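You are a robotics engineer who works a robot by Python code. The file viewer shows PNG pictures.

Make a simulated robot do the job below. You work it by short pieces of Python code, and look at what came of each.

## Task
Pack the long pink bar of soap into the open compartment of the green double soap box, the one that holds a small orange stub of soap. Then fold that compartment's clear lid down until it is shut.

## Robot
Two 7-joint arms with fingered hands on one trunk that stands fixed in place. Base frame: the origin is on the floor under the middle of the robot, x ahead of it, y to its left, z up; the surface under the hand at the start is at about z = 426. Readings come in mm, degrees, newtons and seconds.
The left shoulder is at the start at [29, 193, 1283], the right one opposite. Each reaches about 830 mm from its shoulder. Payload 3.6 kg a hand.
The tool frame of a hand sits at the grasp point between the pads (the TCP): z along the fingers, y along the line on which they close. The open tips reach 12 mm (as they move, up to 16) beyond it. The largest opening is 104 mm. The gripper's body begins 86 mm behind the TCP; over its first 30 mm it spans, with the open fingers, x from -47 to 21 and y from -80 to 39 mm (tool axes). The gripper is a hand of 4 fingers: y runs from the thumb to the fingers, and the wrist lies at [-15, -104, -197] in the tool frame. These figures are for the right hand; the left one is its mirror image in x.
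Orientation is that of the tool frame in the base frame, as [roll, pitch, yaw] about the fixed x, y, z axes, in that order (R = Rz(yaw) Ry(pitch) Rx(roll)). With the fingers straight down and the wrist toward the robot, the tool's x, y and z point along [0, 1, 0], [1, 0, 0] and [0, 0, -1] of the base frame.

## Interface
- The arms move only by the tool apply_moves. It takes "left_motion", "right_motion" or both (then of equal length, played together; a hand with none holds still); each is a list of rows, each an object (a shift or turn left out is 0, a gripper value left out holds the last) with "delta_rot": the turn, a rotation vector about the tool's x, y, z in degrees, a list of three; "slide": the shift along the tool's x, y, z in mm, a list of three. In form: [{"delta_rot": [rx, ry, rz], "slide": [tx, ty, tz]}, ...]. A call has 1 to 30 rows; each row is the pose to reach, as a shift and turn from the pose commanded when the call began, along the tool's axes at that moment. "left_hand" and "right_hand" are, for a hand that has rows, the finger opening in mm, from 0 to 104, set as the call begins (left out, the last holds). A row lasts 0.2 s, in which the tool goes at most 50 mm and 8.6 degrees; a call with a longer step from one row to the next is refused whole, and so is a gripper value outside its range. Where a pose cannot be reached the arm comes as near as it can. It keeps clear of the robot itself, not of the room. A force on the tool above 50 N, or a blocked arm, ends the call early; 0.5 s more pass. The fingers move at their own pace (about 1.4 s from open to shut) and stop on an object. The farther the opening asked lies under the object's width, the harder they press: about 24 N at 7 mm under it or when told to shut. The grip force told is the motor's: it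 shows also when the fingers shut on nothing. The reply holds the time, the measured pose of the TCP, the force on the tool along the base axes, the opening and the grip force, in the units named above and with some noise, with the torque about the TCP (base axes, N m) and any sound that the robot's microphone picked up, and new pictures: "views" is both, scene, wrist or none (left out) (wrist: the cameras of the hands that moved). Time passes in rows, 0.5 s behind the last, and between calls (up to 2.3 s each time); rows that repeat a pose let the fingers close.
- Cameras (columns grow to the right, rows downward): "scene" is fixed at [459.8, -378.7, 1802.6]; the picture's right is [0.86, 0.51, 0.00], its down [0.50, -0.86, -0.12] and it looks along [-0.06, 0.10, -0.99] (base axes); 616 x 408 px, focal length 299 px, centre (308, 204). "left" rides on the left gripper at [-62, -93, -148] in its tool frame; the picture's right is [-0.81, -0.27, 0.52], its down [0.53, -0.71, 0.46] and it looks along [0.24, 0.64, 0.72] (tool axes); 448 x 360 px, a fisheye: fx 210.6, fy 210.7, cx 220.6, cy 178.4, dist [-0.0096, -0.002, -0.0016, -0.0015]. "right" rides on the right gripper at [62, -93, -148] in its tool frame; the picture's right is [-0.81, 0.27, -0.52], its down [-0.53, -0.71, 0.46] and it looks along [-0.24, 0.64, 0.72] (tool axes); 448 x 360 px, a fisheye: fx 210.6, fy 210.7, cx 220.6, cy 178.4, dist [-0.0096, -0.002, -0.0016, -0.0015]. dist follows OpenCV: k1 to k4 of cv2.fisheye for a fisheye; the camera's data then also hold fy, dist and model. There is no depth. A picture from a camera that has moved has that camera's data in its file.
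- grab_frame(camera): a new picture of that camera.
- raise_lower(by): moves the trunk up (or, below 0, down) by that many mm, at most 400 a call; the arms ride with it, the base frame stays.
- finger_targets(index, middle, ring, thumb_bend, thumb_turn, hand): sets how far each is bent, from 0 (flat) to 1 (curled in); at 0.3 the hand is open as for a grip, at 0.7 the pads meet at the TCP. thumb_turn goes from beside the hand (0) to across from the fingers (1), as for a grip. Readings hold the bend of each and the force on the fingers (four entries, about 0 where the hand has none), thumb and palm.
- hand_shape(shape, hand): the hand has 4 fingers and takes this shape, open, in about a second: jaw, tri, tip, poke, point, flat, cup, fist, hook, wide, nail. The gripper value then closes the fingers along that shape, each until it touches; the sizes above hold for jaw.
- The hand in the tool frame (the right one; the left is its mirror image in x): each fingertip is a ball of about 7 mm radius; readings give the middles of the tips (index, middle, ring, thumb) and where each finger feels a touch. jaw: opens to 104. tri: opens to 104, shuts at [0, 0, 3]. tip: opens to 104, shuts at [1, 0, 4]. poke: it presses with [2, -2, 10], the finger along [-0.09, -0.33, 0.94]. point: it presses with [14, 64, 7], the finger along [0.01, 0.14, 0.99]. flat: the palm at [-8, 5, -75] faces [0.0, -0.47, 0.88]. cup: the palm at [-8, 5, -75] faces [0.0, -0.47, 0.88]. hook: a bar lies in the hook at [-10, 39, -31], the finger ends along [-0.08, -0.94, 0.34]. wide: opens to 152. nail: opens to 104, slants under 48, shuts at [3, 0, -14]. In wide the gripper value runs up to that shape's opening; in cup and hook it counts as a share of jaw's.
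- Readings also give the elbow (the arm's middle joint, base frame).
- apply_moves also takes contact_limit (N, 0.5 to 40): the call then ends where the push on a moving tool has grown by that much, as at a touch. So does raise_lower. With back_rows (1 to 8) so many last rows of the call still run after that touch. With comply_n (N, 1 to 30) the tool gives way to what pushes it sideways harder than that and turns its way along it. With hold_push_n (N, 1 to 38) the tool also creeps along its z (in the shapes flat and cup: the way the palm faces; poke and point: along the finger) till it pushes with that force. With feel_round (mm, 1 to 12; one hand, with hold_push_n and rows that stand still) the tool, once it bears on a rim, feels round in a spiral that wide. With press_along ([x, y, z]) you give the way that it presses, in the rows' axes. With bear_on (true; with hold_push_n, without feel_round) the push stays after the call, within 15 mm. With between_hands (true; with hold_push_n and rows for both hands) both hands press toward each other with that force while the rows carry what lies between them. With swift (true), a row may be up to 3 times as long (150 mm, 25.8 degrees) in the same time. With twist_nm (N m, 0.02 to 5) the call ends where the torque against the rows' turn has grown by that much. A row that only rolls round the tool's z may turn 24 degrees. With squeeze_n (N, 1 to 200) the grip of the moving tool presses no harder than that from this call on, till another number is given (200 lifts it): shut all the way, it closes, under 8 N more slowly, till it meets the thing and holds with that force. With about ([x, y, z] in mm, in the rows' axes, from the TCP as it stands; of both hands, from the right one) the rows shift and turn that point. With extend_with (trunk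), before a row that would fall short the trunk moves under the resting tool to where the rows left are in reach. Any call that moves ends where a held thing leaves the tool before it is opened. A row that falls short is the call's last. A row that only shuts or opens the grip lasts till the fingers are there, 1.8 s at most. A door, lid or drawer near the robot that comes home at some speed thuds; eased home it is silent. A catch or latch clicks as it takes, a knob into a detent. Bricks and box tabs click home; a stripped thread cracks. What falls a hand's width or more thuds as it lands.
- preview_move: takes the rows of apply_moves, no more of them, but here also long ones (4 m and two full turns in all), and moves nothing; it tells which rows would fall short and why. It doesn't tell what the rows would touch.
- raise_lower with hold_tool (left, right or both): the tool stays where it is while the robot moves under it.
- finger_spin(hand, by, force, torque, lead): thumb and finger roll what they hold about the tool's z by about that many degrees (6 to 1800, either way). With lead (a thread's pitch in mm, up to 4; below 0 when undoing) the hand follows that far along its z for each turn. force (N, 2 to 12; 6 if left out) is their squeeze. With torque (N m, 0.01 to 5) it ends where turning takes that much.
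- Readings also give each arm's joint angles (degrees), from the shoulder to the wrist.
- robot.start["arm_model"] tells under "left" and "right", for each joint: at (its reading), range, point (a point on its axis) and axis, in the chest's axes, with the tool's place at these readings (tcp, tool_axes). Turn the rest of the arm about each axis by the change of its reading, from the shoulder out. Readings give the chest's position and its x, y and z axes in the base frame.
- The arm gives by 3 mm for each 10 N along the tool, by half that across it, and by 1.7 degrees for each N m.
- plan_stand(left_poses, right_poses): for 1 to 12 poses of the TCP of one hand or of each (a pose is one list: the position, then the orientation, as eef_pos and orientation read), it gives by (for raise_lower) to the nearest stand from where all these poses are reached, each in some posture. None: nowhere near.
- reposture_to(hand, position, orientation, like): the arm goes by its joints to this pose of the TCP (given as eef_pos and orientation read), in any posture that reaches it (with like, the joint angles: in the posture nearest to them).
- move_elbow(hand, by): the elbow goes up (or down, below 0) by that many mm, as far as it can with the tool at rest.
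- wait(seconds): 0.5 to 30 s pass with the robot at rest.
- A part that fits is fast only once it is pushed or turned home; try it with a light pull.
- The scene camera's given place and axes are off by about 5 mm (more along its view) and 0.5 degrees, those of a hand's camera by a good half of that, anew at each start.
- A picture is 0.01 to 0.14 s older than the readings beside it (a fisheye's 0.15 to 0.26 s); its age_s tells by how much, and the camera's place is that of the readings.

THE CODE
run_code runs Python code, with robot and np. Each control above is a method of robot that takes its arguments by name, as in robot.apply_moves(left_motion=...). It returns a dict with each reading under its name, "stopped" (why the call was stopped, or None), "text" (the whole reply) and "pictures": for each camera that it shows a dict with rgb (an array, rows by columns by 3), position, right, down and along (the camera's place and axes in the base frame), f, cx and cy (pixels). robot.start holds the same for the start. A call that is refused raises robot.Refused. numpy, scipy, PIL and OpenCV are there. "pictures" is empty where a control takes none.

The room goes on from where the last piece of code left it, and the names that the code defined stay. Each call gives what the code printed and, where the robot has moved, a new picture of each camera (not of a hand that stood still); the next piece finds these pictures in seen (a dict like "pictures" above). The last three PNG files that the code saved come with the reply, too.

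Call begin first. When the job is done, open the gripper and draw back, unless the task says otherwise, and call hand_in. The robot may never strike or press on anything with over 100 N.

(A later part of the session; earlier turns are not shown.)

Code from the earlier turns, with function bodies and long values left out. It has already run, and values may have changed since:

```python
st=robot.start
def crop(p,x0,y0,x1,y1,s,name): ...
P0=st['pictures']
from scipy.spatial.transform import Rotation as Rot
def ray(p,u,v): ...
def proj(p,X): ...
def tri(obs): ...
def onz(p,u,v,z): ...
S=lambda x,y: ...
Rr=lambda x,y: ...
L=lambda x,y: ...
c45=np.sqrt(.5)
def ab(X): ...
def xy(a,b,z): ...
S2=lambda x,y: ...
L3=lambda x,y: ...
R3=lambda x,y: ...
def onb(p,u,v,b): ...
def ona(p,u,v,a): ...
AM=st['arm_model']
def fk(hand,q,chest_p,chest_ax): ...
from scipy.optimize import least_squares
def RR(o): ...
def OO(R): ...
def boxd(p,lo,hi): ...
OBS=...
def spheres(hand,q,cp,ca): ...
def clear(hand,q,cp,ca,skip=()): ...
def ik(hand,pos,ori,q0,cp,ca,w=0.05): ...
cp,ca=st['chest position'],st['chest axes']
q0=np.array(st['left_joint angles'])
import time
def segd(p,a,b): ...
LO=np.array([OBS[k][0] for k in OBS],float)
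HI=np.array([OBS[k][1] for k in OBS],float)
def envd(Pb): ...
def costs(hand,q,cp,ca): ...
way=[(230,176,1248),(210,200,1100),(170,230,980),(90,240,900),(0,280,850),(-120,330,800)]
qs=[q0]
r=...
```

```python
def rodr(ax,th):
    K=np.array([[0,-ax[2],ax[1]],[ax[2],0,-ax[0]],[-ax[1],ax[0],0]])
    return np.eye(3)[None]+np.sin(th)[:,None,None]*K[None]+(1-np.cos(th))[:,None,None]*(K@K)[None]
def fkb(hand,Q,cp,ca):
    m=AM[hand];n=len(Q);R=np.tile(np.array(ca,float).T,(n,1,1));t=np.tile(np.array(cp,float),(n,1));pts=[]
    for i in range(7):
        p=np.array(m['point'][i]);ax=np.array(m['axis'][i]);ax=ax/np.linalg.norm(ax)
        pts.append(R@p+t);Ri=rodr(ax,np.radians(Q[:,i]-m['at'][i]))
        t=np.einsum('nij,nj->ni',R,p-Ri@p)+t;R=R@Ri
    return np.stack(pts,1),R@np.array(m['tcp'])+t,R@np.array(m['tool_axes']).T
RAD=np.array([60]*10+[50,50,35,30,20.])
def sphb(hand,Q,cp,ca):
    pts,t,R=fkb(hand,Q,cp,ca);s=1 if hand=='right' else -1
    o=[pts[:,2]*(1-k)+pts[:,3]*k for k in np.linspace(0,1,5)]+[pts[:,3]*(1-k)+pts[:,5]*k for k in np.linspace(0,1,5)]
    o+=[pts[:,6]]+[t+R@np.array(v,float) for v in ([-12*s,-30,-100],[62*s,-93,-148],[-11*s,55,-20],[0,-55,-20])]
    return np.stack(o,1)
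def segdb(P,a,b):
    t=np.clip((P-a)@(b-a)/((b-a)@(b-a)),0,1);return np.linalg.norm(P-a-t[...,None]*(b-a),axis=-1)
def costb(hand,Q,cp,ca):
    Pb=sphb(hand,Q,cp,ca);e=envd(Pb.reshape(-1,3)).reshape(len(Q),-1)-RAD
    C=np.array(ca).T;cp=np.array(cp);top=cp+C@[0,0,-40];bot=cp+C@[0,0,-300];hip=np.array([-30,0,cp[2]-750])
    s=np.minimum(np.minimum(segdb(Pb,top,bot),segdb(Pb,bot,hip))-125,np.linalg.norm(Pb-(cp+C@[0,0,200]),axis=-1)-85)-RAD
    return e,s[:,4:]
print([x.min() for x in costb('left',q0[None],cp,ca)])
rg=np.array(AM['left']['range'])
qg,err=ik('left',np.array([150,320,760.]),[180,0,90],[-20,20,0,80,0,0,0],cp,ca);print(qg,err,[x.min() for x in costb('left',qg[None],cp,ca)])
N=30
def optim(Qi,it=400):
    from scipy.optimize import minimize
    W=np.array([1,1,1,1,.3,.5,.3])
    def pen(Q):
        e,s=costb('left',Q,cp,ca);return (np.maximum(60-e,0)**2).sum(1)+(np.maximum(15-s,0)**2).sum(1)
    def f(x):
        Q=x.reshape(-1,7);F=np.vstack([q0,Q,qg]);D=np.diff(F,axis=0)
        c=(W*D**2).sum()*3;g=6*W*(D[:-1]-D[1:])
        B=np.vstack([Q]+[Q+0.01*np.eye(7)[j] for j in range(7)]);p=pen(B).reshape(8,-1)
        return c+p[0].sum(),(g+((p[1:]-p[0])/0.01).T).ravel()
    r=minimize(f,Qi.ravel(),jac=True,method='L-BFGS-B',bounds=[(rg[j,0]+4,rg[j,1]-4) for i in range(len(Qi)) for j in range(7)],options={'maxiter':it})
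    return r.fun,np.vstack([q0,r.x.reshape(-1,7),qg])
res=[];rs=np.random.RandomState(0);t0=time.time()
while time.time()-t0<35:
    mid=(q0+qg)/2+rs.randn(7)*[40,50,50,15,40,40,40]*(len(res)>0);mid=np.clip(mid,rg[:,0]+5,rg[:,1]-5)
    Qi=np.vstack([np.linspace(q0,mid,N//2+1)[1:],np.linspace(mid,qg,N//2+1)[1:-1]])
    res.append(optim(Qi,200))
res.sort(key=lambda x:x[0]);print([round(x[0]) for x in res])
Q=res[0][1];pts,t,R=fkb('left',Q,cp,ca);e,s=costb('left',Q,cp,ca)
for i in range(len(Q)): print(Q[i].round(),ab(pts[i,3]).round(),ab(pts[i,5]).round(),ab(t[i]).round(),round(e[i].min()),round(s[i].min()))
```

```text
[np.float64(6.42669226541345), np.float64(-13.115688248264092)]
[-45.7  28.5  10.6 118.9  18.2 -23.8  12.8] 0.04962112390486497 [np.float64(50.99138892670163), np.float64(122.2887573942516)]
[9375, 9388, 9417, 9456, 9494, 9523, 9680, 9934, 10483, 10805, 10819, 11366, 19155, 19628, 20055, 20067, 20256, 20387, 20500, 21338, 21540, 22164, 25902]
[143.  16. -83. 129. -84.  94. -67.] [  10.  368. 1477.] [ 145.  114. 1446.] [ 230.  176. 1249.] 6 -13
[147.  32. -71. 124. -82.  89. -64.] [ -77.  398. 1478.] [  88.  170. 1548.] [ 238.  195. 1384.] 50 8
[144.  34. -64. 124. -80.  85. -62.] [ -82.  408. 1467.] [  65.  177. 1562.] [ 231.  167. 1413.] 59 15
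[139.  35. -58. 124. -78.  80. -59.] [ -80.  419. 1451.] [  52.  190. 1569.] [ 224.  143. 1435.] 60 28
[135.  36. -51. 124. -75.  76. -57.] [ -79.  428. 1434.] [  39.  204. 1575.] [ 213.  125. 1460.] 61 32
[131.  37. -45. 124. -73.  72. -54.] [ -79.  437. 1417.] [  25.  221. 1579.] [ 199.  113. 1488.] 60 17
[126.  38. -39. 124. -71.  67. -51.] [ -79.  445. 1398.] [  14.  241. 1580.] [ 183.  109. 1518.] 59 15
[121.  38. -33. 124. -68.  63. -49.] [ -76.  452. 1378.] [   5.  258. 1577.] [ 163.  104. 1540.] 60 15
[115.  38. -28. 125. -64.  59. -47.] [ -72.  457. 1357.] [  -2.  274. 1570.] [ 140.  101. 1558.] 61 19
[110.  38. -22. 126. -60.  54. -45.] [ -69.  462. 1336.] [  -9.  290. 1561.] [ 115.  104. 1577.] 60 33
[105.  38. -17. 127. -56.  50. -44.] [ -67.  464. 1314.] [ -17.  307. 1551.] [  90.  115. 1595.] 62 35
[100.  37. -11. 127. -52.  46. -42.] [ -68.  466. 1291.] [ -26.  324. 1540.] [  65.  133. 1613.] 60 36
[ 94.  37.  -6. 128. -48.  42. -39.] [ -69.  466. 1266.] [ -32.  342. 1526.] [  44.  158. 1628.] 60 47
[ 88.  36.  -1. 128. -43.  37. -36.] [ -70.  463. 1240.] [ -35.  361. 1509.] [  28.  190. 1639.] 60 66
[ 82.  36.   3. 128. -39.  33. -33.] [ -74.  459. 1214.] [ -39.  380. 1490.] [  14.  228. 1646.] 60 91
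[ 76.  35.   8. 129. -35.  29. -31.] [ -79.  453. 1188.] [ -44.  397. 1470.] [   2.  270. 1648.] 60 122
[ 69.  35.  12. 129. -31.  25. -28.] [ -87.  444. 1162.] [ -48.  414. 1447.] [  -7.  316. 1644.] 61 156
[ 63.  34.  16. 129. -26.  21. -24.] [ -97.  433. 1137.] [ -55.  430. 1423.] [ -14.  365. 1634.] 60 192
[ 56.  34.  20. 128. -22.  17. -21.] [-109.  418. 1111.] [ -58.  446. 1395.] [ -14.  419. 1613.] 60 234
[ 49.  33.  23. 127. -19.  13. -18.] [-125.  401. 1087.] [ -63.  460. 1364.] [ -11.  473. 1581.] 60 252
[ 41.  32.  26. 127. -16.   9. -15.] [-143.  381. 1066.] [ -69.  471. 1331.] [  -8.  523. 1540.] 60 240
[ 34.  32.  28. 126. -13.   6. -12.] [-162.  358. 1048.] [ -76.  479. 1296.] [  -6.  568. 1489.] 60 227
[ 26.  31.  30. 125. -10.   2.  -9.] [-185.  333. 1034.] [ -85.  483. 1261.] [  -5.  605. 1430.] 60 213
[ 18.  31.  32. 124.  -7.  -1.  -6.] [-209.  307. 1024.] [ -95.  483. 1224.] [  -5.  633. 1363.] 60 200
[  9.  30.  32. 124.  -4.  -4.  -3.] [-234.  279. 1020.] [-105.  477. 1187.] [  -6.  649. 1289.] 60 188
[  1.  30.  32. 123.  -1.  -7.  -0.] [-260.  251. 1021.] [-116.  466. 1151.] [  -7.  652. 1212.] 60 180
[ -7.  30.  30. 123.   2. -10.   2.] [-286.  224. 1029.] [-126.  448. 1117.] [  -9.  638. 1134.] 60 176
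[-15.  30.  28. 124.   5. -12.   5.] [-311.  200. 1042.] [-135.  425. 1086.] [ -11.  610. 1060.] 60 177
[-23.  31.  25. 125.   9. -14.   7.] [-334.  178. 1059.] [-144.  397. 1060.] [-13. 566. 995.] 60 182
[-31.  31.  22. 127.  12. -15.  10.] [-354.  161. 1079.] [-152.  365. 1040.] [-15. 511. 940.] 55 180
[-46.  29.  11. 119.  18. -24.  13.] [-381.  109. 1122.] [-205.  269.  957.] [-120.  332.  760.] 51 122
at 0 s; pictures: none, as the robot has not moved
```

```python
OBS['alcove']=([-10,480,0],[100,1500,2200])
LO=np.array([OBS[k][0] for k in OBS],float);HI=np.array([OBS[k][1] for k in OBS],float)
qg,err=ik('left',np.array([90,345,720.]),[180,0,90],[-30,25,10,100,10,-20,10],cp,ca);print(qg,err,[x.min() for x in costb('left',qg[None],cp,ca)])
Qi=Q[1:-1].copy()
c_,Q2=optim(Qi,800);print(c_)
pts,t,R=fkb('left',Q2,cp,ca);e,s=costb('left',Q2,cp,ca)
for i in range(len(Q2)): print(i,Q2[i].round(),ab(pts[i,3]).round(),ab(pts[i,5]).round(),ab(t[i]).round(),round(e[i].min()),round(s[i].min()),'cam',ab(R[i]@[0.24,0.64,0.72]).round(1))
```

```text
[-49.8  30.5   8.  106.9  17.1  -7.8  14.5] 0.022926095542913277 [np.float64(75.73770136148079), np.float64(127.69098267719164)]
11553.756545616638
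0 [143.  16. -83. 129. -84.  94. -67.] [  10.  368. 1477.] [ 145.  114. 1446.] [ 230.  176. 1249.] 6 -13 cam [ 0.3  0.6 -0.7]
1 [150.  32. -74. 122. -79.  89. -65.] [ -83.  389. 1491.] [  89.  166. 1559.] [ 235.  195. 1392.] 55 9 cam [ 0.5  0.5 -0.7]
2 [148.  36. -66. 121. -75.  85. -62.] [-100.  401. 1478.] [  58.  183. 1582.] [ 222.  176. 1430.] 59 29 cam [ 0.6  0.3 -0.7]
3 [145.  39. -59. 120. -71.  82. -60.] [-110.  414. 1462.] [  34.  202. 1597.] [ 207.  160. 1462.] 60 44 cam [ 0.6  0.1 -0.7]
4 [140.  42. -52. 119. -67.  78. -58.] [-116.  425. 1444.] [  12.  223. 1607.] [ 189.  147. 1493.] 60 29 cam [ 0.7 -0.  -0.7]
5 [136.  44. -45. 119. -63.  74. -55.] [-121.  435. 1426.] [  -8.  244. 1612.] [ 168.  139. 1524.] 60 24 cam [ 0.7 -0.2 -0.7]
6 [131.  45. -39. 118. -59.  70. -53.] [-124.  443. 1408.] [ -26.  266. 1615.] [ 145.  136. 1554.] 60 33 cam [ 0.7 -0.3 -0.6]
7 [126.  47. -32. 117. -55.  66. -51.] [-128.  451. 1390.] [ -45.  288. 1615.] [ 118.  138. 1585.] 60 54 cam [ 0.7 -0.5 -0.5]
8 [121.  48. -25. 116. -51.  62. -49.] [-131.  457. 1371.] [ -62.  311. 1612.] [  91.  147. 1614.] 60 75 cam [ 0.7 -0.6 -0.4]
9 [116.  49. -19. 115. -48.  58. -46.] [-133.  462. 1352.] [ -76.  335. 1606.] [  63.  163. 1640.] 60 83 cam [ 0.7 -0.7 -0.2]
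10 [110.  49. -12. 114. -44.  54. -44.] [-134.  465. 1332.] [ -89.  359. 1598.] [  35.  184. 1664.] 60 100 cam [ 0.6 -0.8 -0.1]
11 [104.  49.  -6. 113. -40.  51. -42.] [-136.  468. 1312.] [-102.  382. 1587.] [   6.  212. 1684.] 62 124 cam [ 0.5 -0.8  0.1]
12 [ 99.  50.   1. 112. -36.  47. -40.] [-140.  469. 1292.] [-117.  405. 1574.] [ -25.  244. 1700.] 60 154 cam [ 0.5 -0.9  0.2]
13 [ 93.  50.   7. 112. -32.  43. -38.] [-145.  468. 1273.] [-133.  426. 1559.] [ -57.  280. 1711.] 60 188 cam [ 0.4 -0.8  0.3]
14 [ 87.  50.  12. 110. -28.  39. -35.] [-148.  466. 1251.] [-140.  451. 1540.] [ -79.  326. 1715.] 60 224 cam [ 0.3 -0.8  0.5]
15 [ 80.  49.  17. 109. -24.  36. -32.] [-152.  463. 1227.] [-145.  475. 1516.] [ -94.  375. 1710.] 60 260 cam [ 0.2 -0.7  0.6]
16 [ 73.  49.  22. 108. -19.  32. -29.] [-157.  457. 1204.] [-149.  497. 1490.] [-107.  427. 1698.] 60 298 cam [ 0.2 -0.6  0.7]
17 [ 66.  48.  26. 107. -15.  29. -26.] [-163.  449. 1180.] [-156.  517. 1462.] [-121.  480. 1679.] 60 297 cam [ 0.1 -0.5  0.8]
18 [ 59.  47.  31. 106. -11.  25. -23.] [-172.  438. 1157.] [-162.  537. 1429.] [-130.  536. 1650.] 60 292 cam [ 0.1 -0.4  0.9]
19 [ 51.  46.  34. 104.  -8.  22. -20.] [-182.  423. 1133.] [-164.  554. 1391.] [-127.  591. 1608.] 60 285 cam [ 0.1 -0.2  1. ]
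20 [ 43.  45.  36. 103.  -5.  19. -17.] [-196.  406. 1111.] [-167.  566. 1350.] [-124.  640. 1557.] 60 276 cam [ 0.1 -0.   1. ]
21 [ 34.  44.  38. 103.  -2.  16. -14.] [-211.  385. 1091.] [-172.  573. 1307.] [-121.  683. 1496.] 60 265 cam [0.1 0.2 1. ]
22 [ 26.  42.  40. 102.   1.  13. -10.] [-227.  362. 1074.] [-177.  575. 1263.] [-119.  715. 1428.] 60 253 cam [0.1 0.3 0.9]
23 [ 17.  41.  41. 102.   3.  10.  -7.] [-246.  335. 1061.] [-185.  571. 1219.] [-118.  736. 1353.] 60 240 cam [0.1 0.5 0.8]
24 [  9.  40.  41. 102.   6.   8.  -4.] [-267.  307. 1054.] [-194.  560. 1175.] [-118.  745. 1275.] 60 229 cam [0.2 0.6 0.7]
25 [ -0.  39.  40. 102.   8.   6.  -1.] [-289.  279. 1052.] [-203.  543. 1135.] [-118.  740. 1197.] 60 219 cam [0.2 0.8 0.6]
26 [ -9.  38.  39. 103.  10.   4.   2.] [-311.  251. 1057.] [-213.  520. 1099.] [-120.  722. 1122.] 60 213 cam [0.2 0.9 0.4]
27 [-17.  37.  37. 105.  11.   2.   5.] [-333.  225. 1068.] [-222.  492. 1068.] [-122.  691. 1052.] 60 211 cam [0.3 0.9 0.3]
28 [-26.  37.  35. 107.  13.   1.   8.] [-353.  201. 1084.] [-231.  460. 1042.] [-124.  650.  991.] 60 212 cam [0.3 0.9 0.1]
29 [-34.  37.  32. 110.  14.   0.  11.] [-372.  182. 1103.] [-237.  425. 1024.] [-122.  598.  940.] 52 217 cam [ 0.4  0.9 -0. ]
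30 [-50.  31.   8. 107.  17.  -8.  14.] [-391.  110. 1140.] [-265.  244.  917.] [-180.  308.  720.] 76 128 cam [ 0.3  0.6 -0.7]
at 0 s; pictures: none, as the robot has not moved
```

```python
last=st
def rep(r,hand):
    global last;last=r
    print('stop',r['stopped'],'| t',r['clock'],'pos',np.array(r[hand+'_eef_pos']),'ab',ab(r[hand+'_eef_pos']),'ori',np.array(r[hand+'_orientation']),'F',np.array(r[hand+'_contact_force']),'open',r[hand+'_opening'],'grip',r[hand+'_gripper_force'])
    print('    q',np.array(r[hand+'_joint angles']),'elb',ab(r[hand+'_elbow']),'clear',clear(hand,r[hand+'_joint angles'],r['chest position'],r['chest axes']),'chest',np.array(r['chest position']),round(np.degrees(np.arcsin(r['chest axes'][2][0])),1))
def goq(hand,q):
    _,t,R=fk(hand,q,last['chest position'],last['chest axes'])
    r=robot.reposture_to(hand=hand,position=[float(x) for x in t],orientation=[float(x) for x in OO(R)],like=[float(x) for x in q]);rep(r,hand);return r
for i in (1,3,5):
    r=goq('left',Q2[i])
    if r['stopped'] or np.abs(np.array(r['left_joint angles'])-Q2[i]).max()>8: break
print(r['text'])
```

```text
Traceback (most recent call last):
  File "code8", line 11, in <module>
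    r=goq('left',Q2[i])
  File "code8", line 9, in goq
    r=robot.reposture_to(hand=hand,position=[float(x) for x in t],orientation=[float(x) for x in OO(R)],like=[float(x) for x in q]);rep(r,hand);return r
Refused: it found no way there; nothing moved
at 0 s; pictures: scene
```

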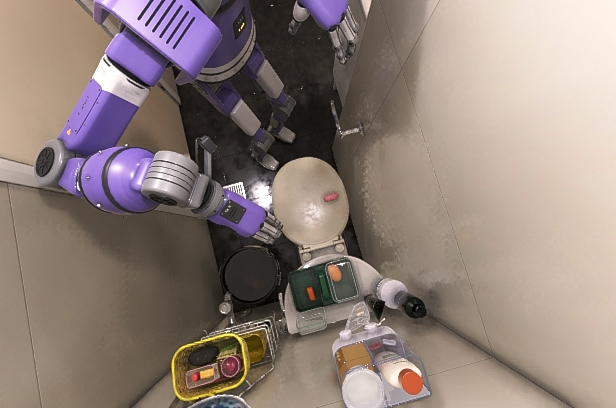

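```python
def row(p0,R0,p,R):
    return {'slide':[float(x) for x in R0.T@(np.array(p)-p0)],'delta_rot':[float(x) for x in np.degrees(Rot.from_matrix(R0.T@R).as_rotvec())]}
p0=np.array(last['left_eef_pos']);R0=RR(last['left_orientation'])
rows=[]
for i in range(1,29):
    _,t,R=fk('left',Q2[i],cp,ca);rows.append(row(p0,R0,t,R))
for n in (1,3,6,12):
    try:
        r=robot.preview_move(left_motion=rows[:n]);print(n,r['text'])
    except robot.Refused as e: print(n,e)
print({k:v for k,v in r.items() if k!='text'})
```

```text
1 left hand would fall short: row 1 (row 1: the arm would meet the robot's body; short by 132.0 mm and 25.0 degrees; no clear posture reaches the last pose from here; it does with the tool turned by [-2.0, 13.0, -7.0] degrees about the base axes; with extend_with the robot looks for a place from which the rows are in reach)
left fingertips at the last pose, as now bent (base frame): [[364.0, -25.0, 1394.0], [363.0, -11.0, 1386.0], [361.0, 6.0, 1382.0], [247.0, -39.0, 1389.0]]
3 left hand would fall short: row 1, 2, 3 (row 1: the arm would meet the robot's body; short by 132.0 mm and 25.0 degrees; another posture of the arm reaches the last pose; with extend_with the robot looks for a place from which the rows are in reach)
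left fingertips at the last pose, as now bent (base frame): [[318.0, -38.0, 1457.0], [317.0, -27.0, 1444.0], [316.0, -12.0, 1434.0], [202.0, -37.0, 1469.0]]
6 left hand would fall short: row 1, 2, 3, 4, 5, 6 (row 1: the arm would meet the robot's body; short by 132.0 mm and 25.0 degrees; the last pose is in reach with the trunk moved by -150.0 mm; with extend_with the robot looks for a place from which the rows are in reach)
left fingertips at the last pose, as now bent (base frame): [[253.0, -27.0, 1541.0], [249.0, -23.0, 1525.0], [247.0, -15.0, 1510.0], [146.0, 7.0, 1574.0]]
12 left hand would fall short: row 1, 2, 3, 4, 5, 6, 7, 8, 9, 10, 11, 12 (row 1: the arm would meet the robot's body; short by 132.0 mm and 25.0 degrees; another posture of the arm reaches the last pose; with extend_with the robot looks for a place from which the rows are in reach)
left fingertips at the last pose, as now bent (base frame): [[185.0, 140.0, 1694.0], [173.0, 135.0, 1683.0], [164.0, 133.0, 1669.0], [129.0, 240.0, 1715.0]]
{'stopped': None, 'left hand would fall short': "row 1, 2, 3, 4, 5, 6, 7, 8, 9, 10, 11, 12 (row 1: the arm would meet the robot's body; short by 132.0 mm and 25.0 degrees; another posture of the arm reaches the last pose; with extend_with the robot looks for a place from which the rows are in reach)", 'left fingertips at the last pose, as now bent (base frame)': [[185.0, 140.0, 1694.0], [173.0, 135.0, 1683.0], [164.0, 133.0, 1669.0], [129.0, 240.0, 1715.0]], 'pictures': {}}
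at 0 s; pictures: scene
```

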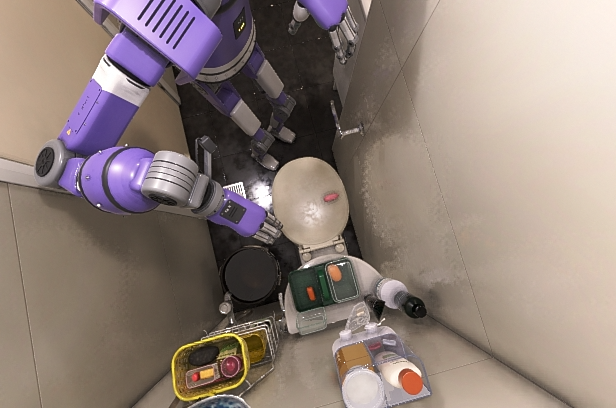

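```python
for nm,d in [('up',[0,0,40]),('down',[0,0,-40]),('+x',[40,0,0]),('-x',[-40,0,0]),('+y',[0,40,0]),('-y',[0,-40,0]),('+a',[28,-28,0])]:
    r=robot.preview_move(left_motion=[row(p0,R0,p0+d,R0)]);print(nm,r['text'].split('\n')[0][:200])
RSP=sphb('right',np.array([st['right_joint angles']]),cp,ca)[0]
def costb(hand,Q,cp,ca):
    Pb=sphb(hand,Q,cp,ca);e=envd(Pb.reshape(-1,3)).reshape(len(Q),-1)-RAD
    C=np.array(ca).T;cp=np.array(cp);top=cp+C@[0,0,-40];bot=cp+C@[0,0,-300];hip=np.array([-30,0,cp[2]-1000])
    s=np.minimum(np.minimum(segdb(Pb,top,bot),segdb(Pb,bot,hip))-135,segdb(Pb,cp+C@[0,0,150],cp+C@[0,0,300])-110)-RAD
    if hand=='left': s=np.minimum(s,(np.linalg.norm(Pb[:,:,None]-RSP[None,None],axis=-1)-RAD).min(2)-RAD-30)
    return e,s[:,4:]
N=40
res=[];t0=time.time()
for m1,m2,m3 in [([120,-5,-90,40,-84,40,-60],[80,-20,-20,40,-40,10,-30],[20,-10,0,35,0,0,0]),([130,-15,-130,60,-84,40,-60],[70,-20,-90,30,-40,10,-30],[10,0,-20,35,0,0,0])]:
    Qi=np.vstack([np.linspace(q0,m1,11)[1:],np.linspace(m1,m2,11)[1:],np.linspace(m2,m3,11)[1:],np.linspace(m3,qg,11)[1:-1]])
    res.append(optim(Qi,600))
print([round(x[0]) for x in res]);res.sort(key=lambda x:x[0])
Q2=res[0][1]
pts,t,R=fkb('left',Q2,cp,ca);e,s=costb('left',Q2,cp,ca)
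for i in range(len(Q2)): print(i,Q2[i].round(),ab(pts[i,3]).round(),ab(pts[i,5]).round(),ab(t[i]).round(),round(e[i].min()),round(s[i].min()),'cam',ab(R[i]@[0.24,0.64,0.72]).round(1))
```

```text
up left hand would fall short: row 1 (row 1: the arm would meet the robot's body; short by 22.0 mm and 0.0 degrees; no clear posture reaches the last pose from here; it does with the tool turned by [0.0,
down every row is in reach
+x every row is in reach
-x left hand would fall short: row 1 (row 1: the arm would meet the robot's body; short by 30.0 mm and 0.0 degrees; no clear posture reaches the last pose from here; it does with the tool turned by [0.0,
+y every row is in reach
-y every row is in reach
+a every row is in reach
[24011, 23487]
0 [143.  16. -83. 129. -84.  94. -67.] [  10.  368. 1477.] [ 145.  114. 1446.] [ 230.  176. 1249.] 6 -38 cam [ 0.3  0.6 -0.7]
1 [ 159.   13. -102.  118.  -72.   80.  -66.] [ -15.  317. 1533.] [ 197.  133. 1462.] [ 263.  198. 1259.] 33 -3 cam [ 0.1  0.6 -0.8]
2 [ 164.    5. -111.  109.  -66.   72.  -64.] [   2.  277. 1547.] [ 237.  133. 1458.] [ 301.  195. 1253.] 46 2 cam [ 0.1  0.6 -0.8]
3 [ 163.   -2. -116.  102.  -64.   68.  -62.] [  30.  253. 1543.] [ 273.  131. 1444.] [ 341.  193. 1240.] 52 6 cam [ 0.1  0.6 -0.8]
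4 [ 157.  -12. -116.   97.  -66.   66.  -59.] [  83.  229. 1514.] [ 309.   97. 1390.] [ 369.  158. 1183.] 52 8 cam [ 0.   0.6 -0.8]
5 [ 153.  -15. -114.   92.  -68.   64.  -56.] [ 103.  222. 1497.] [ 325.   78. 1381.] [ 395.  124. 1173.] 58 13 cam [ 0.1  0.5 -0.9]
6 [ 152.  -16. -111.   88.  -69.   63.  -54.] [ 109.  220. 1491.] [ 335.   69. 1394.] [ 425.  100. 1191.] 60 15 cam [ 0.2  0.4 -0.9]
7 [ 151.  -17. -109.   83.  -71.   61.  -51.] [ 113.  220. 1488.] [ 344.   64. 1412.] [ 453.   81. 1217.] 60 16 cam [ 0.2  0.4 -0.9]
8 [ 150.  -17. -106.   79.  -73.   59.  -49.] [ 116.  220. 1484.] [ 353.   62. 1431.] [ 479.   65. 1246.] 60 15 cam [ 0.3  0.3 -0.9]
9 [ 148.  -18. -103.   75.  -74.   57.  -46.] [ 119.  220. 1480.] [ 360.   62. 1449.] [ 503.   52. 1278.] 60 15 cam [ 0.4  0.2 -0.9]
10 [ 147.  -18. -101.   71.  -76.   55.  -43.] [ 124.  220. 1474.] [ 366.   62. 1463.] [ 521.   37. 1303.] 60 15 cam [ 0.4  0.1 -0.9]
11 [145. -19. -97.  67. -76.  53. -41.] [ 131.  221. 1465.] [ 372.   61. 1471.] [ 534.   16. 1324.] 59 15 cam [ 0.5  0.  -0.9]
12 [141. -19. -94.  65. -76.  50. -39.] [ 137.  227. 1454.] [ 377.   66. 1477.] [ 543.   -0. 1342.] 53 15 cam [ 0.5 -0.1 -0.8]
13 [128. -19. -91.  63. -76.  48. -37.] [ 159.  249. 1400.] [ 404.   96. 1425.] [ 557.   -2. 1295.] 31 14 cam [ 0.4 -0.3 -0.8]
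14 [ 80. -19. -92.  64. -74.  46. -36.] [ 160.  249. 1167.] [ 398.   89. 1133.] [ 474.  -90. 1021.] 31 15 cam [-0.  -0.8 -0.6]
15 [ 67. -19. -90.  65. -71.  44. -35.] [ 136.  225. 1110.] [ 369.   58. 1076.] [ 437. -142. 1002.] 55 48 cam [-0.1 -0.9 -0.4]
16 [ 61. -17. -87.  67. -69.  42. -34.] [ 119.  220. 1086.] [ 357.   58. 1056.] [ 435. -146. 1008.] 60 49 cam [-0.  -1.  -0.2]
17 [ 55. -15. -83.  68. -66.  40. -33.] [  98.  220. 1064.] [ 344.   69. 1033.] [ 438. -132. 1005.] 60 56 cam [ 0.  -1.  -0.1]
18 [ 50. -11. -80.  69. -63.  38. -32.] [  75.  220. 1043.] [ 328.   83. 1009.] [ 440. -110.  995.] 62 75 cam [ 0.1 -1.   0. ]
19 [ 45.  -8. -77.  71. -61.  36. -31.] [  50.  219. 1025.] [309.  96. 983.] [440. -86. 979.] 71 73 cam [ 0.3 -0.9  0.1]
20 [ 40.  -5. -73.  72. -58.  34. -30.] [  23.  216. 1009.] [286. 107. 957.] [436. -59. 958.] 86 67 cam [ 0.4 -0.9  0.2]
21 [ 35.  -2. -70.  73. -55.  31. -29.] [ -5. 212. 995.] [261. 117. 932.] [427. -32. 932.] 96 60 cam [ 0.5 -0.8  0.3]
22 [ 29.   1. -67.  75. -53.  29. -28.] [-35. 207. 985.] [232. 126. 907.] [412.  -5. 902.] 106 49 cam [ 0.6 -0.7  0.3]
23 [ 24.   4. -64.  76. -50.  27. -27.] [-66. 202. 977.] [199. 134. 884.] [392.  21. 869.] 89 38 cam [ 0.7 -0.6  0.3]
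24 [ 19.   7. -60.  77. -48.  25. -26.] [-98. 196. 973.] [164. 140. 863.] [365.  46. 834.] 73 29 cam [ 0.8 -0.6  0.2]
25 [ 14.  11. -57.  79. -45.  23. -25.] [-129.  189.  972.] [127. 145. 845.] [332.  69. 799.] 62 19 cam [ 0.9 -0.5  0.2]
26 [  9.  14. -54.  80. -43.  20. -23.] [-161.  183.  974.] [ 87. 149. 829.] [293.  90. 765.] 58 13 cam [ 0.9 -0.4  0.1]
27 [  4.  17. -49.  81. -40.  18. -22.] [-189.  180.  979.] [ 50. 162. 817.] [253. 123. 732.] 61 15 cam [ 1.  -0.3 -0. ]
28 [ -1.  19. -45.  82. -38.  16. -21.] [-217.  175.  987.] [ 10. 170. 808.] [206. 149. 702.] 61 17 cam [ 1.  -0.2 -0.1]
29 [ -6.  22. -41.  83. -35.  14. -20.] [-244.  170.  998.] [-32. 178. 801.] [153. 172. 676.] 59 14 cam [ 1.  -0.1 -0.2]
30 [-10.  24. -36.  84. -31.  11. -18.] [-263.  164. 1006.] [-58. 184. 803.] [118. 193. 665.] 60 15 cam [ 1.   0.1 -0.3]
31 [-14.  25. -32.  86. -27.   9. -15.] [-281.  155. 1017.] [-85. 186. 806.] [ 80. 207. 657.] 63 15 cam [ 0.9  0.2 -0.3]
32 [-19.  25. -28.  88. -22.   7. -12.] [-298.  145. 1028.] [-111.  185.  811.] [ 41. 213. 650.] 60 15 cam [ 0.9  0.3 -0.4]
33 [-23.  26. -23.  90. -17.   5.  -8.] [-313.  138. 1040.] [-133.  190.  819.] [ 10. 227. 651.] 60 22 cam [ 0.8  0.3 -0.5]
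34 [-27.  27. -19.  93. -13.   3.  -5.] [-326.  132. 1052.] [-153.  197.  829.] [-20. 241. 655.] 73 31 cam [ 0.7  0.4 -0.5]
35 [-31.  27. -14.  95.  -8.   2.  -2.] [-339.  127. 1065.] [-173.  204.  840.] [-49. 254. 661.] 94 42 cam [ 0.7  0.5 -0.5]
36 [-35.  28. -10.  97.  -3.  -0.   1.] [-351.  122. 1078.] [-193.  212.  853.] [-78. 266. 669.] 110 55 cam [ 0.6  0.5 -0.6]
37 [-38.  29.  -6. 100.   2.  -2.   5.] [-362.  118. 1093.] [-212.  220.  867.] [-106.  277.  679.] 124 70 cam [ 0.5  0.6 -0.6]
38 [-42.  29.  -1. 102.   7.  -4.   8.] [-373.  114. 1108.] [-231.  228.  883.] [-133.  288.  691.] 106 85 cam [ 0.4  0.6 -0.7]
39 [-46.  30.   3. 105.  12.  -6.  11.] [-382.  112. 1124.] [-248.  236.  899.] [-158.  298.  704.] 90 102 cam [ 0.4  0.6 -0.7]
40 [-50.  31.   8. 107.  17.  -8.  14.] [-391.  110. 1140.] [-265.  244.  917.] [-180.  308.  720.] 76 118 cam [ 0.3  0.6 -0.7]
at 0 s; pictures: scene
```

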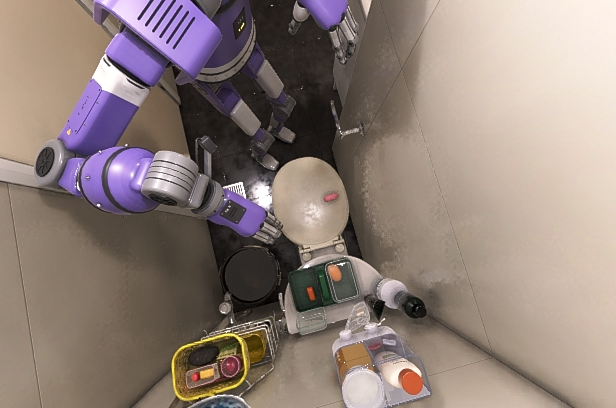

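```python
r=robot.raise_lower(by=25);rep(r,'left');rep(r,'right');print(r['text'])
```

```text
stop None | t 1.0 pos [ 289.1  -38.5 1272.5] ab [ 231.6  177.2 1272.5] ori [-180.    0.   90.] F [-0.1 -0.6  0.7] open 103.5 grip 0.0
    q [124.   15.4 -75.3 126.7 -92.  105.8 -70.3] elb [  23.1  375.4 1447. ] clear (-7, 'fore', 'lwall') chest [ -11.    -0.3 1311.4] 8.4
stop None | t 1.0 pos [ 333.7 -391.5 1163.1] ab [ 512.8  -40.9 1163.1] ori [-179.8    0.2   90. ] F [ 0.7  0.6 -0.1] open 103.5 grip 0.0
    q [ -3.6  65.8  40.6 128.9  71.  -91.8  21.2] elb [ 348.1 -337.1 1195.9] clear (107, 'fore', 'rwall') chest [ -11.    -0.3 1311.4] 8.4
clock: 1.0
left_eef_pos: [289.1, -38.5, 1272.5]
left_orientation: [-180.0, 0.0, 90.0]
left_contact_force: [-0.1, -0.6, 0.7]
left_wrist_torque: [0.0, -0.01, -0.05]
left_opening: 103.5
left_gripper_force: 0.0
left_shape: jaw
left_bend: [0.3, 0.3, 0.3, 0.3, 0.97]
left_finger forces: [0.0, 0.1, 0.0, 0.0, 0.0, 0.0]
left_fingertips: [[-5.4, 58.3, 2.6], [11.4, 59.5, 4.5], [28.8, 60.7, -0.3], [0.4, -59.1, 2.0]]
left_joint angles: [124.0, 15.4, -75.3, 126.7, -92.0, 105.8, -70.3]
left_elbow: [281.8, 249.1, 1447.0]
right_eef_pos: [333.7, -391.5, 1163.1]
right_orientation: [-179.8, 0.2, 90.0]
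right_contact_force: [0.7, 0.6, -0.1]
right_wrist_torque: [-0.02, -0.02, 0.02]
right_opening: 103.5
right_gripper_force: 0.0
right_shape: jaw
right_bend: [0.3, 0.3, 0.3, 0.3, 0.97]
right_finger forces: [0.0, 0.0, 0.0, 0.0, 0.0, 0.0]
right_fingertips: [[5.8, 58.3, 3.2], [-11.4, 59.5, 4.0], [-28.3, 59.6, 0.0], [0.0, -59.3, 2.2]]
right_joint angles: [-3.6, 65.8, 40.6, 128.9, 71.0, -91.8, 21.2]
right_elbow: [7.8, -484.5, 1195.9]
trunk travel left (down, up): [-530.0, 6.0]
chest position: [-11.0, -0.3, 1311.4]
chest axes: [[0.9893, 0.0001, -0.1457], [0.0, 1.0, 0.0002], [0.1457, -0.0002, 0.9893]]
at 1 s; pictures: scene, right, left
```

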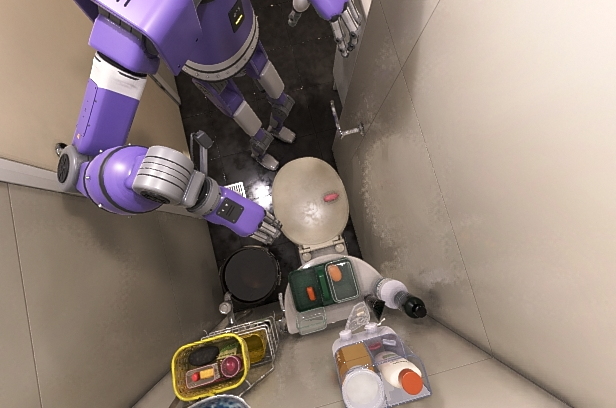

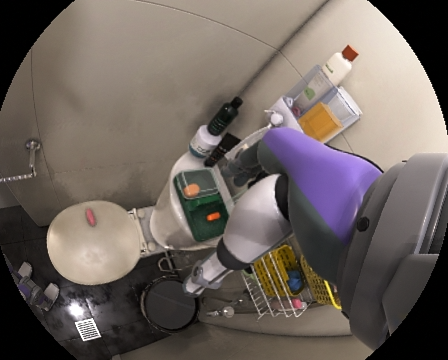

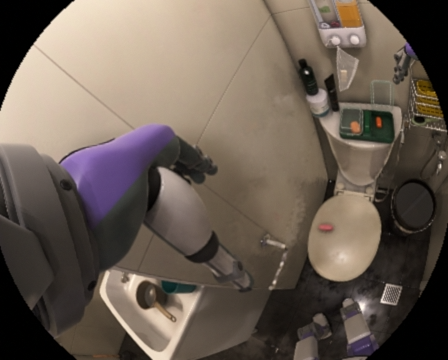

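```python
r=robot.move_elbow(hand='left',by=60);rep(r,'left')
print(r['text'][:300])
```

```text
stop None | t 2.1 pos [ 288.4  -37.9 1273.3] ab [ 230.7  177.1 1273.3] ori [-180.    0.   90.] F [-0.8  0.2  0.2] open 103.5 grip 0.1
    q [137.6  17.5 -87.7 126.7 -86.1  91.  -70.6] elb [ -10.6  354.  1507. ] clear (26, 'fore', 'lwall') chest [ -13.7    0.1 1312.9] 8.0
clock: 2.1
left_eef_pos: [288.4, -37.9, 1273.3]
left_orientation: [-180.0, 0.0, 90.0]
left_contact_force: [-0.8, 0.2, 0.2]
left_wrist_torque: [0.0, -0.02, 0.02]
left_opening: 103.5
left_gripper_force: 0.1
left_shape: jaw
left_bend: [0.3, 0.3, 0.3, 0.3, 0.97]
left_finger forces: [0.0, 0.1, 0.0, 0.1,
at 2 s; pictures: scene
```

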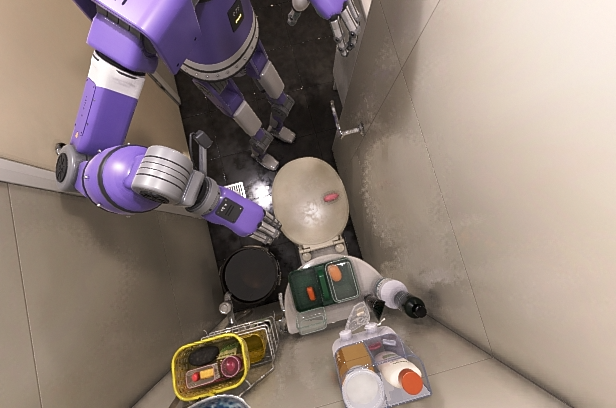

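```python
cp,ca=last['chest position'],last['chest axes'];q0=np.array(last['left_joint angles'])
RSP=sphb('right',np.array([last['right_joint angles']]),cp,ca)[0]
def costb(hand,Q,cp,ca):
    Pb=sphb(hand,Q,cp,ca);e=envd(Pb.reshape(-1,3)).reshape(len(Q),-1)-RAD
    C=np.array(ca).T;cp=np.array(cp);top=cp+C@[0,0,-40];bot=cp+C@[0,0,-300];hip=np.array([-30,0,cp[2]-1000])
    s=np.minimum(np.minimum(segdb(Pb,top,bot),segdb(Pb,bot,hip))-135,segdb(Pb,cp+C@[15,0,200],cp+C@[15,0,260])-95)-RAD
    if hand=='left': s=np.minimum(s,(np.linalg.norm(Pb[:,:,None]-RSP[None,None],axis=-1)-RAD).min(2)-RAD-30)
    return e,s[:,4:]
print('old start',costb('left',np.array([st['left_joint angles']]),st['chest position'],st['chest axes'])[1].round())
def optim(Qi,it=400,me=60):
    from scipy.optimize import minimize
    W=np.array([1,1,1,1,.3,.5,.3])
    def pen(Q):
        e,s=costb('left',Q,cp,ca);return (np.maximum(me-e,0)**2).sum(1)+(np.maximum(15-s,0)**2).sum(1)
    def f(x):
        Q=x.reshape(-1,7);F=np.vstack([q0,Q,qg]);D=np.diff(F,axis=0);n2=(W*D**2).sum(1)
        c=(3*n2+0.02*n2**2).sum();G=(6+0.08*n2)[:,None]*W*D;g=G[:-1]-G[1:]
        B=np.vstack([Q]+[Q+0.01*np.eye(7)[j] for j in range(7)]);p=pen(B).reshape(8,-1)
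        return c+p[0].sum(),(g+((p[1:]-p[0])/0.01).T).ravel()
    r=minimize(f,Qi.ravel(),jac=True,method='L-BFGS-B',bounds=[(rg[j,0]+4,rg[j,1]-4) for i in range(len(Qi)) for j in range(7)],options={'maxiter':it})
    return r.fun,np.vstack([q0,r.x.reshape(-1,7),qg])
def show(Q2,step=1):
    pts,t,R=fkb('left',Q2,cp,ca);e,s=costb('left',Q2,cp,ca)
    for i in range(0,len(Q2),step): print(i,Q2[i].round(),ab(pts[i,3]).round(),ab(pts[i,5]).round(),ab(t[i]).round(),round(e[i].min()),round(s[i].min()),'cam',ab(R[i]@[0.24,0.64,0.72]).round(1))
cA,QA=optim(Q2[1:-1],800);print(cA);show(QA,2)
Qi=np.vstack([Q[1:-1]]);Qi=np.array([np.interp(np.linspace(0,len(Qi)-1,39),np.arange(len(Qi)),Qi[:,j]) for j in range(7)]).T
cB,QB=optim(Qi,800);print(cB);show(QB,2)
```

```text
old start [[161. 161.  96.  36. -14. -38.  19.  82.  47. 180.  82.]]
19580.5351815791
0 [138.  18. -88. 127. -86.  91. -71.] [ -12.  354. 1506.] [ 146.  113. 1471.] [ 230.  177. 1274.] 26 5 cam [ 0.3  0.6 -0.7]
2 [149.  13. -94. 115. -86.  90. -66.] [ -22.  307. 1552.] [ 177.  100. 1515.] [ 277.  196. 1340.] 51 10 cam [ 0.3  0.7 -0.6]
4 [152.   3. -96. 103. -86.  90. -61.] [  11.  263. 1561.] [ 222.   68. 1521.] [ 326.  174. 1354.] 58 13 cam [ 0.2  0.8 -0.6]
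6 [148.  -9. -96.  94. -85.  89. -56.] [  64.  227. 1539.] [ 266.   26. 1493.] [ 367.  122. 1318.] 59 22 cam [ 0.2  0.7 -0.7]
8 [138. -16. -95.  85. -85.  88. -51.] [ 109.  220. 1494.] [ 311.   16. 1458.] [ 398.   85. 1264.] 60 20 cam [ 0.1  0.6 -0.8]
10 [126. -19. -94.  76. -84.  87. -46.] [ 139.  229. 1441.] [ 352.   34. 1428.] [ 424.   60. 1218.] 51 14 cam [ 0.   0.4 -0.9]
12 [105. -19. -91.  70. -81.  83. -42.] [ 160.  250. 1343.] [ 386.   69. 1343.] [ 415.   15. 1128.] 30 11 cam [-0.2 -0.  -1. ]
14 [ 79. -19. -90.  71. -78.  80. -39.] [ 150.  240. 1217.] [ 374.   57. 1209.] [ 347.  -79. 1034.] 40 26 cam [-0.5 -0.4 -0.8]
16 [ 63. -18. -84.  72. -74.  74. -37.] [ 125.  221. 1149.] [ 354.   45. 1155.] [ 322. -149. 1049.] 59 41 cam [-0.5 -0.7 -0.5]
18 [ 52. -13. -78.  74. -69.  67. -33.] [  85.  221. 1099.] [ 335.   76. 1105.] [ 339. -144. 1062.] 60 71 cam [-0.4 -0.9 -0.1]
20 [ 40.  -7. -71.  76. -64.  61. -30.] [  35.  218. 1056.] [ 303.  110. 1045.] [ 358. -107. 1050.] 78 66 cam [-0.1 -1.   0.1]
22 [ 29.  -0. -64.  77. -59.  54. -27.] [ -24.  209. 1024.] [253. 136. 983.] [ 365.  -55. 1012.] 99 48 cam [ 0.2 -0.9  0.3]
24 [ 18.   6. -57.  79. -53.  47. -24.] [ -88.  196. 1005.] [188. 154. 925.] [349.   1. 950.] 100 29 cam [ 0.5 -0.8  0.4]
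26 [  7.  12. -51.  81. -48.  41. -21.] [-154.  180. 1000.] [108. 165. 877.] [302.  55. 874.] 60 15 cam [ 0.7 -0.6  0.3]
28 [ -4.  19. -43.  82. -43.  34. -18.] [-218.  169. 1010.] [ 19. 178. 844.] [227. 112. 795.] 70 17 cam [ 0.9 -0.3  0.2]
30 [-14.  25. -36.  83. -37.  27. -14.] [-276.  160. 1032.] [-74. 189. 827.] [124. 161. 726.] 58 13 cam [ 1.  -0.1 -0.1]
32 [-23.  26. -28.  87. -27.  20.  -9.] [-311.  141. 1053.] [-125.  186.  836.] [ 58. 194. 707.] 63 15 cam [ 1.   0.1 -0.2]
34 [-31.  28. -20.  91. -17.  13.  -3.] [-339.  125. 1076.] [-168.  191.  852.] [ -8. 227. 699.] 60 30 cam [ 0.8  0.4 -0.4]
36 [-38.  29. -10.  96.  -5.   6.   3.] [-360.  117. 1096.] [-197.  213.  877.] [-59. 273. 711.] 94 57 cam [ 0.7  0.5 -0.5]
38 [-44.  30.  -1. 102.   6.  -1.   9.] [-378.  111. 1119.] [-226.  236.  907.] [-109.  309.  730.] 89 88 cam [ 0.5  0.6 -0.6]
40 [-50.  31.   8. 107.  17.  -8.  14.] [-395.  106. 1144.] [-252.  257.  942.] [-153.  335.  757.] 50 122 cam [ 0.3  0.7 -0.6]
14142.974184467861
0 [138.  18. -88. 127. -86.  91. -71.] [ -12.  354. 1506.] [ 146.  113. 1471.] [ 230.  177. 1274.] 26 5 cam [ 0.3  0.6 -0.7]
2 [139.  33. -80. 125. -81.  86. -68.] [ -89.  387. 1498.] [ 100.  172. 1540.] [ 225.  196. 1357.] 52 10 cam [ 0.4  0.5 -0.8]
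4 [134.  37. -68. 124. -76.  81. -64.] [-104.  406. 1475.] [  68.  194. 1571.] [ 217.  163. 1406.] 60 18 cam [ 0.5  0.2 -0.8]
6 [128.  41. -57. 123. -70.  75. -61.] [-114.  421. 1449.] [  40.  221. 1591.] [ 201.  140. 1458.] 60 41 cam [ 0.6 -0.  -0.8]
8 [121.  44. -47. 121. -64.  70. -57.] [-122.  433. 1422.] [  13.  251. 1602.] [ 177.  130. 1511.] 61 25 cam [ 0.7 -0.3 -0.7]
10 [114.  46. -36. 120. -59.  64. -53.] [-130.  442. 1394.] [ -15.  285. 1608.] [ 146.  135. 1565.] 60 15 cam [ 0.7 -0.5 -0.5]
12 [106.  47. -25. 119. -52.  59. -50.] [-135.  449. 1367.] [ -40.  316. 1606.] [ 106.  147. 1614.] 60 34 cam [ 0.7 -0.7 -0.3]
14 [ 98.  48. -15. 118. -46.  53. -47.] [-139.  453. 1339.] [ -66.  348. 1598.] [  62.  174. 1657.] 62 58 cam [ 0.6 -0.8 -0.1]
16 [ 90.  48.  -4. 116. -39.  47. -43.] [-147.  454. 1311.] [ -94.  379. 1585.] [  12.  213. 1692.] 67 81 cam [ 0.5 -0.8  0.1]
18 [ 82.  49.   6. 115. -33.  42. -40.] [-157.  452. 1284.] [-125.  408. 1568.] [ -43.  262. 1717.] 60 125 cam [ 0.4 -0.8  0.3]
20 [ 73.  49.  15. 113. -26.  36. -36.] [-165.  447. 1251.] [-142.  442. 1540.] [ -81.  330. 1723.] 60 185 cam [ 0.3 -0.8  0.5]
22 [ 63.  48.  22. 111. -19.  31. -30.] [-173.  436. 1215.] [-151.  477. 1501.] [-103.  410. 1709.] 60 250 cam [ 0.2 -0.6  0.7]
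24 [ 52.  46.  29. 109. -12.  26. -25.] [-184.  421. 1180.] [-162.  506. 1455.] [-122.  492. 1675.] 60 276 cam [ 0.1 -0.4  0.9]
26 [ 40.  44.  34. 107.  -6.  21. -19.] [-200.  397. 1144.] [-168.  533. 1398.] [-124.  578. 1612.] 60 262 cam [ 0.1 -0.2  1. ]
28 [ 28.  42.  37. 105.  -1.  16. -14.] [-223.  366. 1112.] [-175.  548. 1332.] [-119.  651. 1522.] 60 245 cam [0.1 0.1 1. ]
30 [ 15.  40.  39. 104.   4.  12.  -8.] [-249.  327. 1087.] [-184.  550. 1260.] [-114.  701. 1409.] 60 224 cam [0.1 0.4 0.9]
32 [  1.  38.  39. 104.   8.   8.  -2.] [-281.  283. 1074.] [-198.  535. 1189.] [-113.  719. 1283.] 60 206 cam [0.2 0.7 0.7]
34 [-12.  36.  37. 104.  11.   4.   3.] [-315.  237. 1075.] [-213.  503. 1125.] [-114.  702. 1155.] 60 196 cam [0.2 0.8 0.5]
36 [-25.  35.  34. 106.  14.   1.   8.] [-349.  195. 1090.] [-227.  457. 1072.] [-117.  649. 1040.] 60 194 cam [0.3 0.9 0.2]
38 [-38.  34.  29. 110.  17.  -0.  13.] [-378.  160. 1117.] [-239.  400. 1034.] [-119.  567.  948.] 58 202 cam [ 0.4  0.9 -0.1]
40 [-50.  31.   8. 107.  17.  -8.  14.] [-395.  106. 1144.] [-252.  257.  942.] [-153.  335.  757.] 50 122 cam [ 0.3  0.7 -0.6]
at 2 s; pictures: none, as the robot has not moved
```

```python
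for i in (2,4,6):
    try: r=goq('left',QB[i])
    except robot.Refused as e: print(i,e);break
    if r['stopped'] or np.abs(np.array(r['left_joint angles'])-QB[i]).max()>8: break
```

```text
stop None | t 3.2 pos [ 296.9  -20.5 1357.6] ab [ 224.4  195.4 1357.6] ori [-177.2   20.6   98. ] F [-0.2  0.2  0.7] open 103.5 grip 0.2
    q [137.9  32.3 -78.  125.2 -81.5  87.6 -67.6] elb [ -85.7  389.6 1493.7] clear (50, 'fore', 'lwall') chest [ -13.7   -0.4 1312.9] 8.0
stop None | t 4.2 pos [ 268.9  -39.9 1406.8] ab [ 218.4  161.9 1406.8] ori [-167.9   35.9   99.5] F [-0.2 -0.2  0.6] open 103.6 grip 0.0
    q [134.5  36.7 -67.2 123.8 -75.1  81.7 -64. ] elb [-101.5  407.9 1473.6] clear (54, 'fore', 'alcove') chest [  -9.8    0.3 1311. ] 8.5
stop None | t 5.3 pos [ 246.6  -43.8 1453.9] ab [ 205.3  143.4 1453.9] ori [-153.4   49.4  106.6] F [ 0.6  0.9 -0.2] open 103.6 grip 0.1
    q [128.8  41.2 -58.6 122.6 -69.5  74.5 -60.9] elb [-111.4  420.2 1445.8] clear (54, 'fore', 'lwall') chest [  -9.7   -0.5 1309.9] 8.5
at 5 s; pictures: scene, left
```

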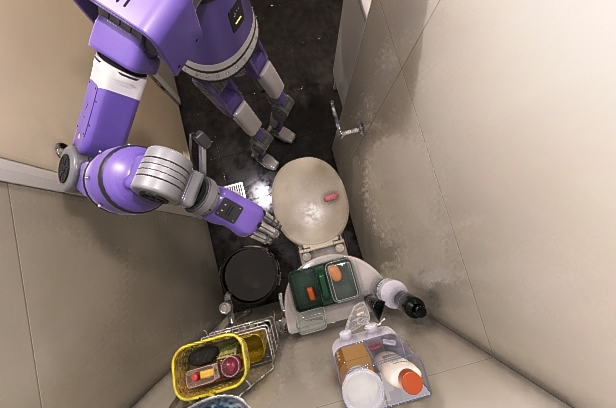

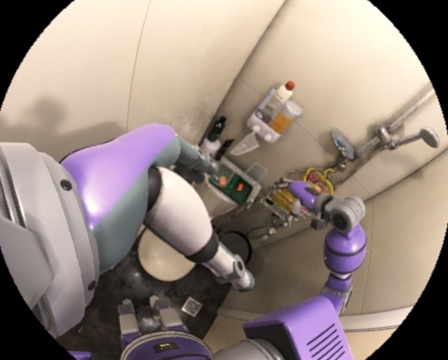

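```python
def follow(hand,Qs,idx):
    for i in idx:
        try: r=goq(hand,Qs[i])
        except robot.Refused as e: print(i,e);return False
        if r['stopped'] or np.abs(np.array(r[hand+'_joint angles'])-Qs[i]).max()>8: print('off at',i);return False
    return True
follow('left',QB,(8,10,12,14,16))
```

```text
stop None | t 6.2 pos [ 222.8  -34.  1506.2] ab [ 181.6  133.5 1506.2] ori [-130.8   59.7  122. ] F [-0.3 -0.2 -0.5] open 103.6 grip 0.2
    q [123.8  44.9 -50.  121.3 -62.7  67.5 -57.8] elb [-126.9  435.5 1426.2] clear (58, 'fore', 'lwall') chest [ -10.3   -0.5 1309.3] 8.7
stop None | t 7.2 pos [ 205.3   -8.2 1559. ] ab [ 151.   139.4 1559. ] ori [-97.6  64.  147.7] F [-0.1  0.6  0.8] open 103.6 grip 0.0
    q [114.4  47.4 -38.3 120.1 -57.   62.5 -54.4] elb [-138.5  444.7 1389.9] clear (56, 'wrist', 'lwall') chest [ -13.1   -1.  1310.5] 8.3
stop None | t 8.1 pos [ 180.3   27.8 1609.8] ab [ 107.8  147.1 1609.8] ori [-65.   61.8 171.8] F [0.4 1.2 0. ] open 103.6 grip 0.1
    q [108.4  49.9 -29.1 119.3 -49.5  55.6 -51.7] elb [-146.4  449.1 1371.7] clear (65, 'cam', 'lwall') chest [ -13.    -1.  1310.2] 8.4
stop None | t 9.2 pos [ 170.    77.5 1652.4] ab [  65.4  175.  1652.4] ori [ -41.5   54.1 -173.8] F [-1.2  0.1  1.2] open 103.6 grip 0.0
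    q [ 98.9  48.5 -15.6 117.9 -45.1  52.4 -47. ] elb [-139.5  455.9 1335.9] clear (60, 'fore', 'alcove') chest [ -10.1   -0.5 1310.3] 8.6
stop None | t 10.2 pos [ 167.5  141.2 1688.3] ab [  18.6  218.3 1688.3] ori [ -24.8   44.4 -166.6] F [-0.3  0.7  0.1] open 103.6 grip 0.1
    q [ 90.1  48.7  -4.8 116.5 -39.3  47.1 -43.6] elb [-145.2  455.6 1305.3] clear (61, 'fore', 'alcove') chest [ -10.3   -0.8 1310.6] 8.5
at 10 s; pictures: scene, left
```

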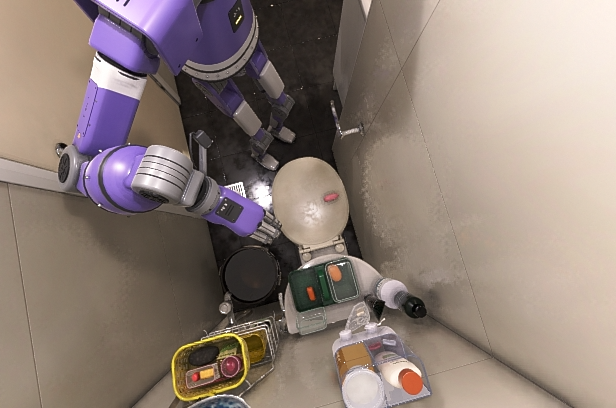

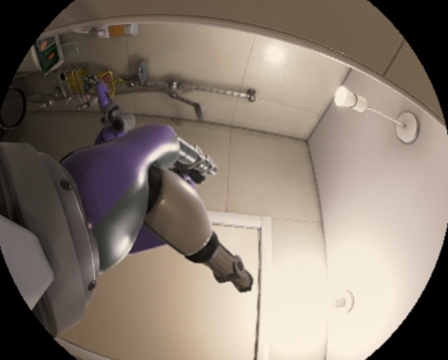

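```python
follow('left',QB,(18,20,22))
qb=QB[22].copy()
def f(x):
    q=qb.copy();q[4:]=x;_,t,R=fk('left',q,cp,ca)
    return np.r_[100*(ab(R@[0.24,0.64,0.72])-np.array([0,0.62,0.78])),0.05*(x-qb[4:])]
x=least_squares(f,qb[4:]).x;ql=qb.copy();ql[4:]=x;show(np.linspace(qb,ql,4))
follow('left',np.linspace(qb,ql,4),(1,2,3))
```

```text
stop None | t 11.1 pos [ 163.4  214.6 1712.9] ab [ -36.2  267.3 1712.9] ori [ -11.8   35.2 -163.8] F [-0.4  0.3  0. ] open 103.6 grip 0.0
    q [ 82.5  48.9   5.9 115.2 -33.5  41.7 -39.9] elb [-153.6  453.8 1279.3] clear (52, 'cam', 'alcove') chest [ -10.4   -0.8 1310.6] 8.5
stop None | t 12.1 pos [ 183.5  288.6 1718.6] ab [ -74.3  333.8 1718.6] ori [  -2.    22.9 -166.3] F [ 0.9  0.2 -1. ] open 103.6 grip 0.1
    q [ 72.6  48.5  14.9 113.5 -27.   35.9 -35.4] elb [-160.9  446.5 1246.2] clear (55, 'cam', 'alcove') chest [ -11.4    0.7 1312. ] 8.3
stop None | t 13.1 pos [ 222.9  362.7 1707.9] ab [ -98.9  414.1 1707.9] ori [   7.1    9.7 -173.4] F [ 0.2  0.2 -0.1] open 103.6 grip 0.0
    q [ 63.2  47.5  21.9 111.1 -19.8  30.9 -29.7] elb [-168.6  441.3 1213.4] clear (57, 'cam', 'alcove') chest [ -11.     0.5 1311.8] 8.4
0 [ 63.  48.  22. 111. -19.  31. -30.] [-173.  436. 1215.] [-151.  477. 1501.] [-103.  410. 1709.] 60 250 cam [ 0.2 -0.6  0.7]
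1 [ 63.  48.  22. 111.  -7.   6. -28.] [-173.  436. 1215.] [-151.  477. 1501.] [-138.  501. 1723.] 56 285 cam [-0.  -0.3  1. ]
2 [ 63.  48.  22. 111.   6. -20. -26.] [-173.  436. 1215.] [-151.  477. 1501.] [-137.  595. 1690.] 44 285 cam [-0.1  0.2  1. ]
3 [ 63.  48.  22. 111.  18. -45. -23.] [-173.  436. 1215.] [-151.  477. 1501.] [-102.  660. 1619.] 31 285 cam [-0.   0.6  0.8]
stop None | t 14.3 pos [ 262.4  453.2 1721.5] ab [-134.9  506.  1721.5] ori [ 30.6  -3.  175.9] F [ 0.1 -0.1 -1.1] open 103.6 grip 0.0
    q [ 63.3  47.4  21.9 111.  -11.3   5.6 -23.6] elb [-172.   438.9 1212.6] clear (53, 'cam', 'alcove') chest [ -11.8   -0.  1310.8] 8.5
stop None | t 15.4 pos [ 328.4  516.8 1685.5] ab [-133.2  597.6 1685.5] ori [ 55.  -14.4 159.9] F [-0.3  0.1 -1.1] open 103.6 grip 0.1
    q [ 62.   48.3  21.9 111.4   4.6 -19.7 -23.9] elb [-174.4  436.5 1213.5] clear (42, 'cam', 'alcove') chest [ -12.1   -0.1 1311.1] 8.4
stop None | t 16.6 pos [ 398.8  539.5 1614. ] ab [ -99.5  663.5 1614. ] ori [ 81.6 -21.9 139.3] F [ 0.1 -0.9  0.3] open 103.6 grip 0.0
    q [ 61.7  48.8  21.6 111.5  17.8 -44.6 -21.7] elb [-179.9  440.  1210.1] clear (29, 'cam', 'alcove') chest [ -11.9    0.7 1311.7] 8.3
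at 17 s; pictures: scene, left
```

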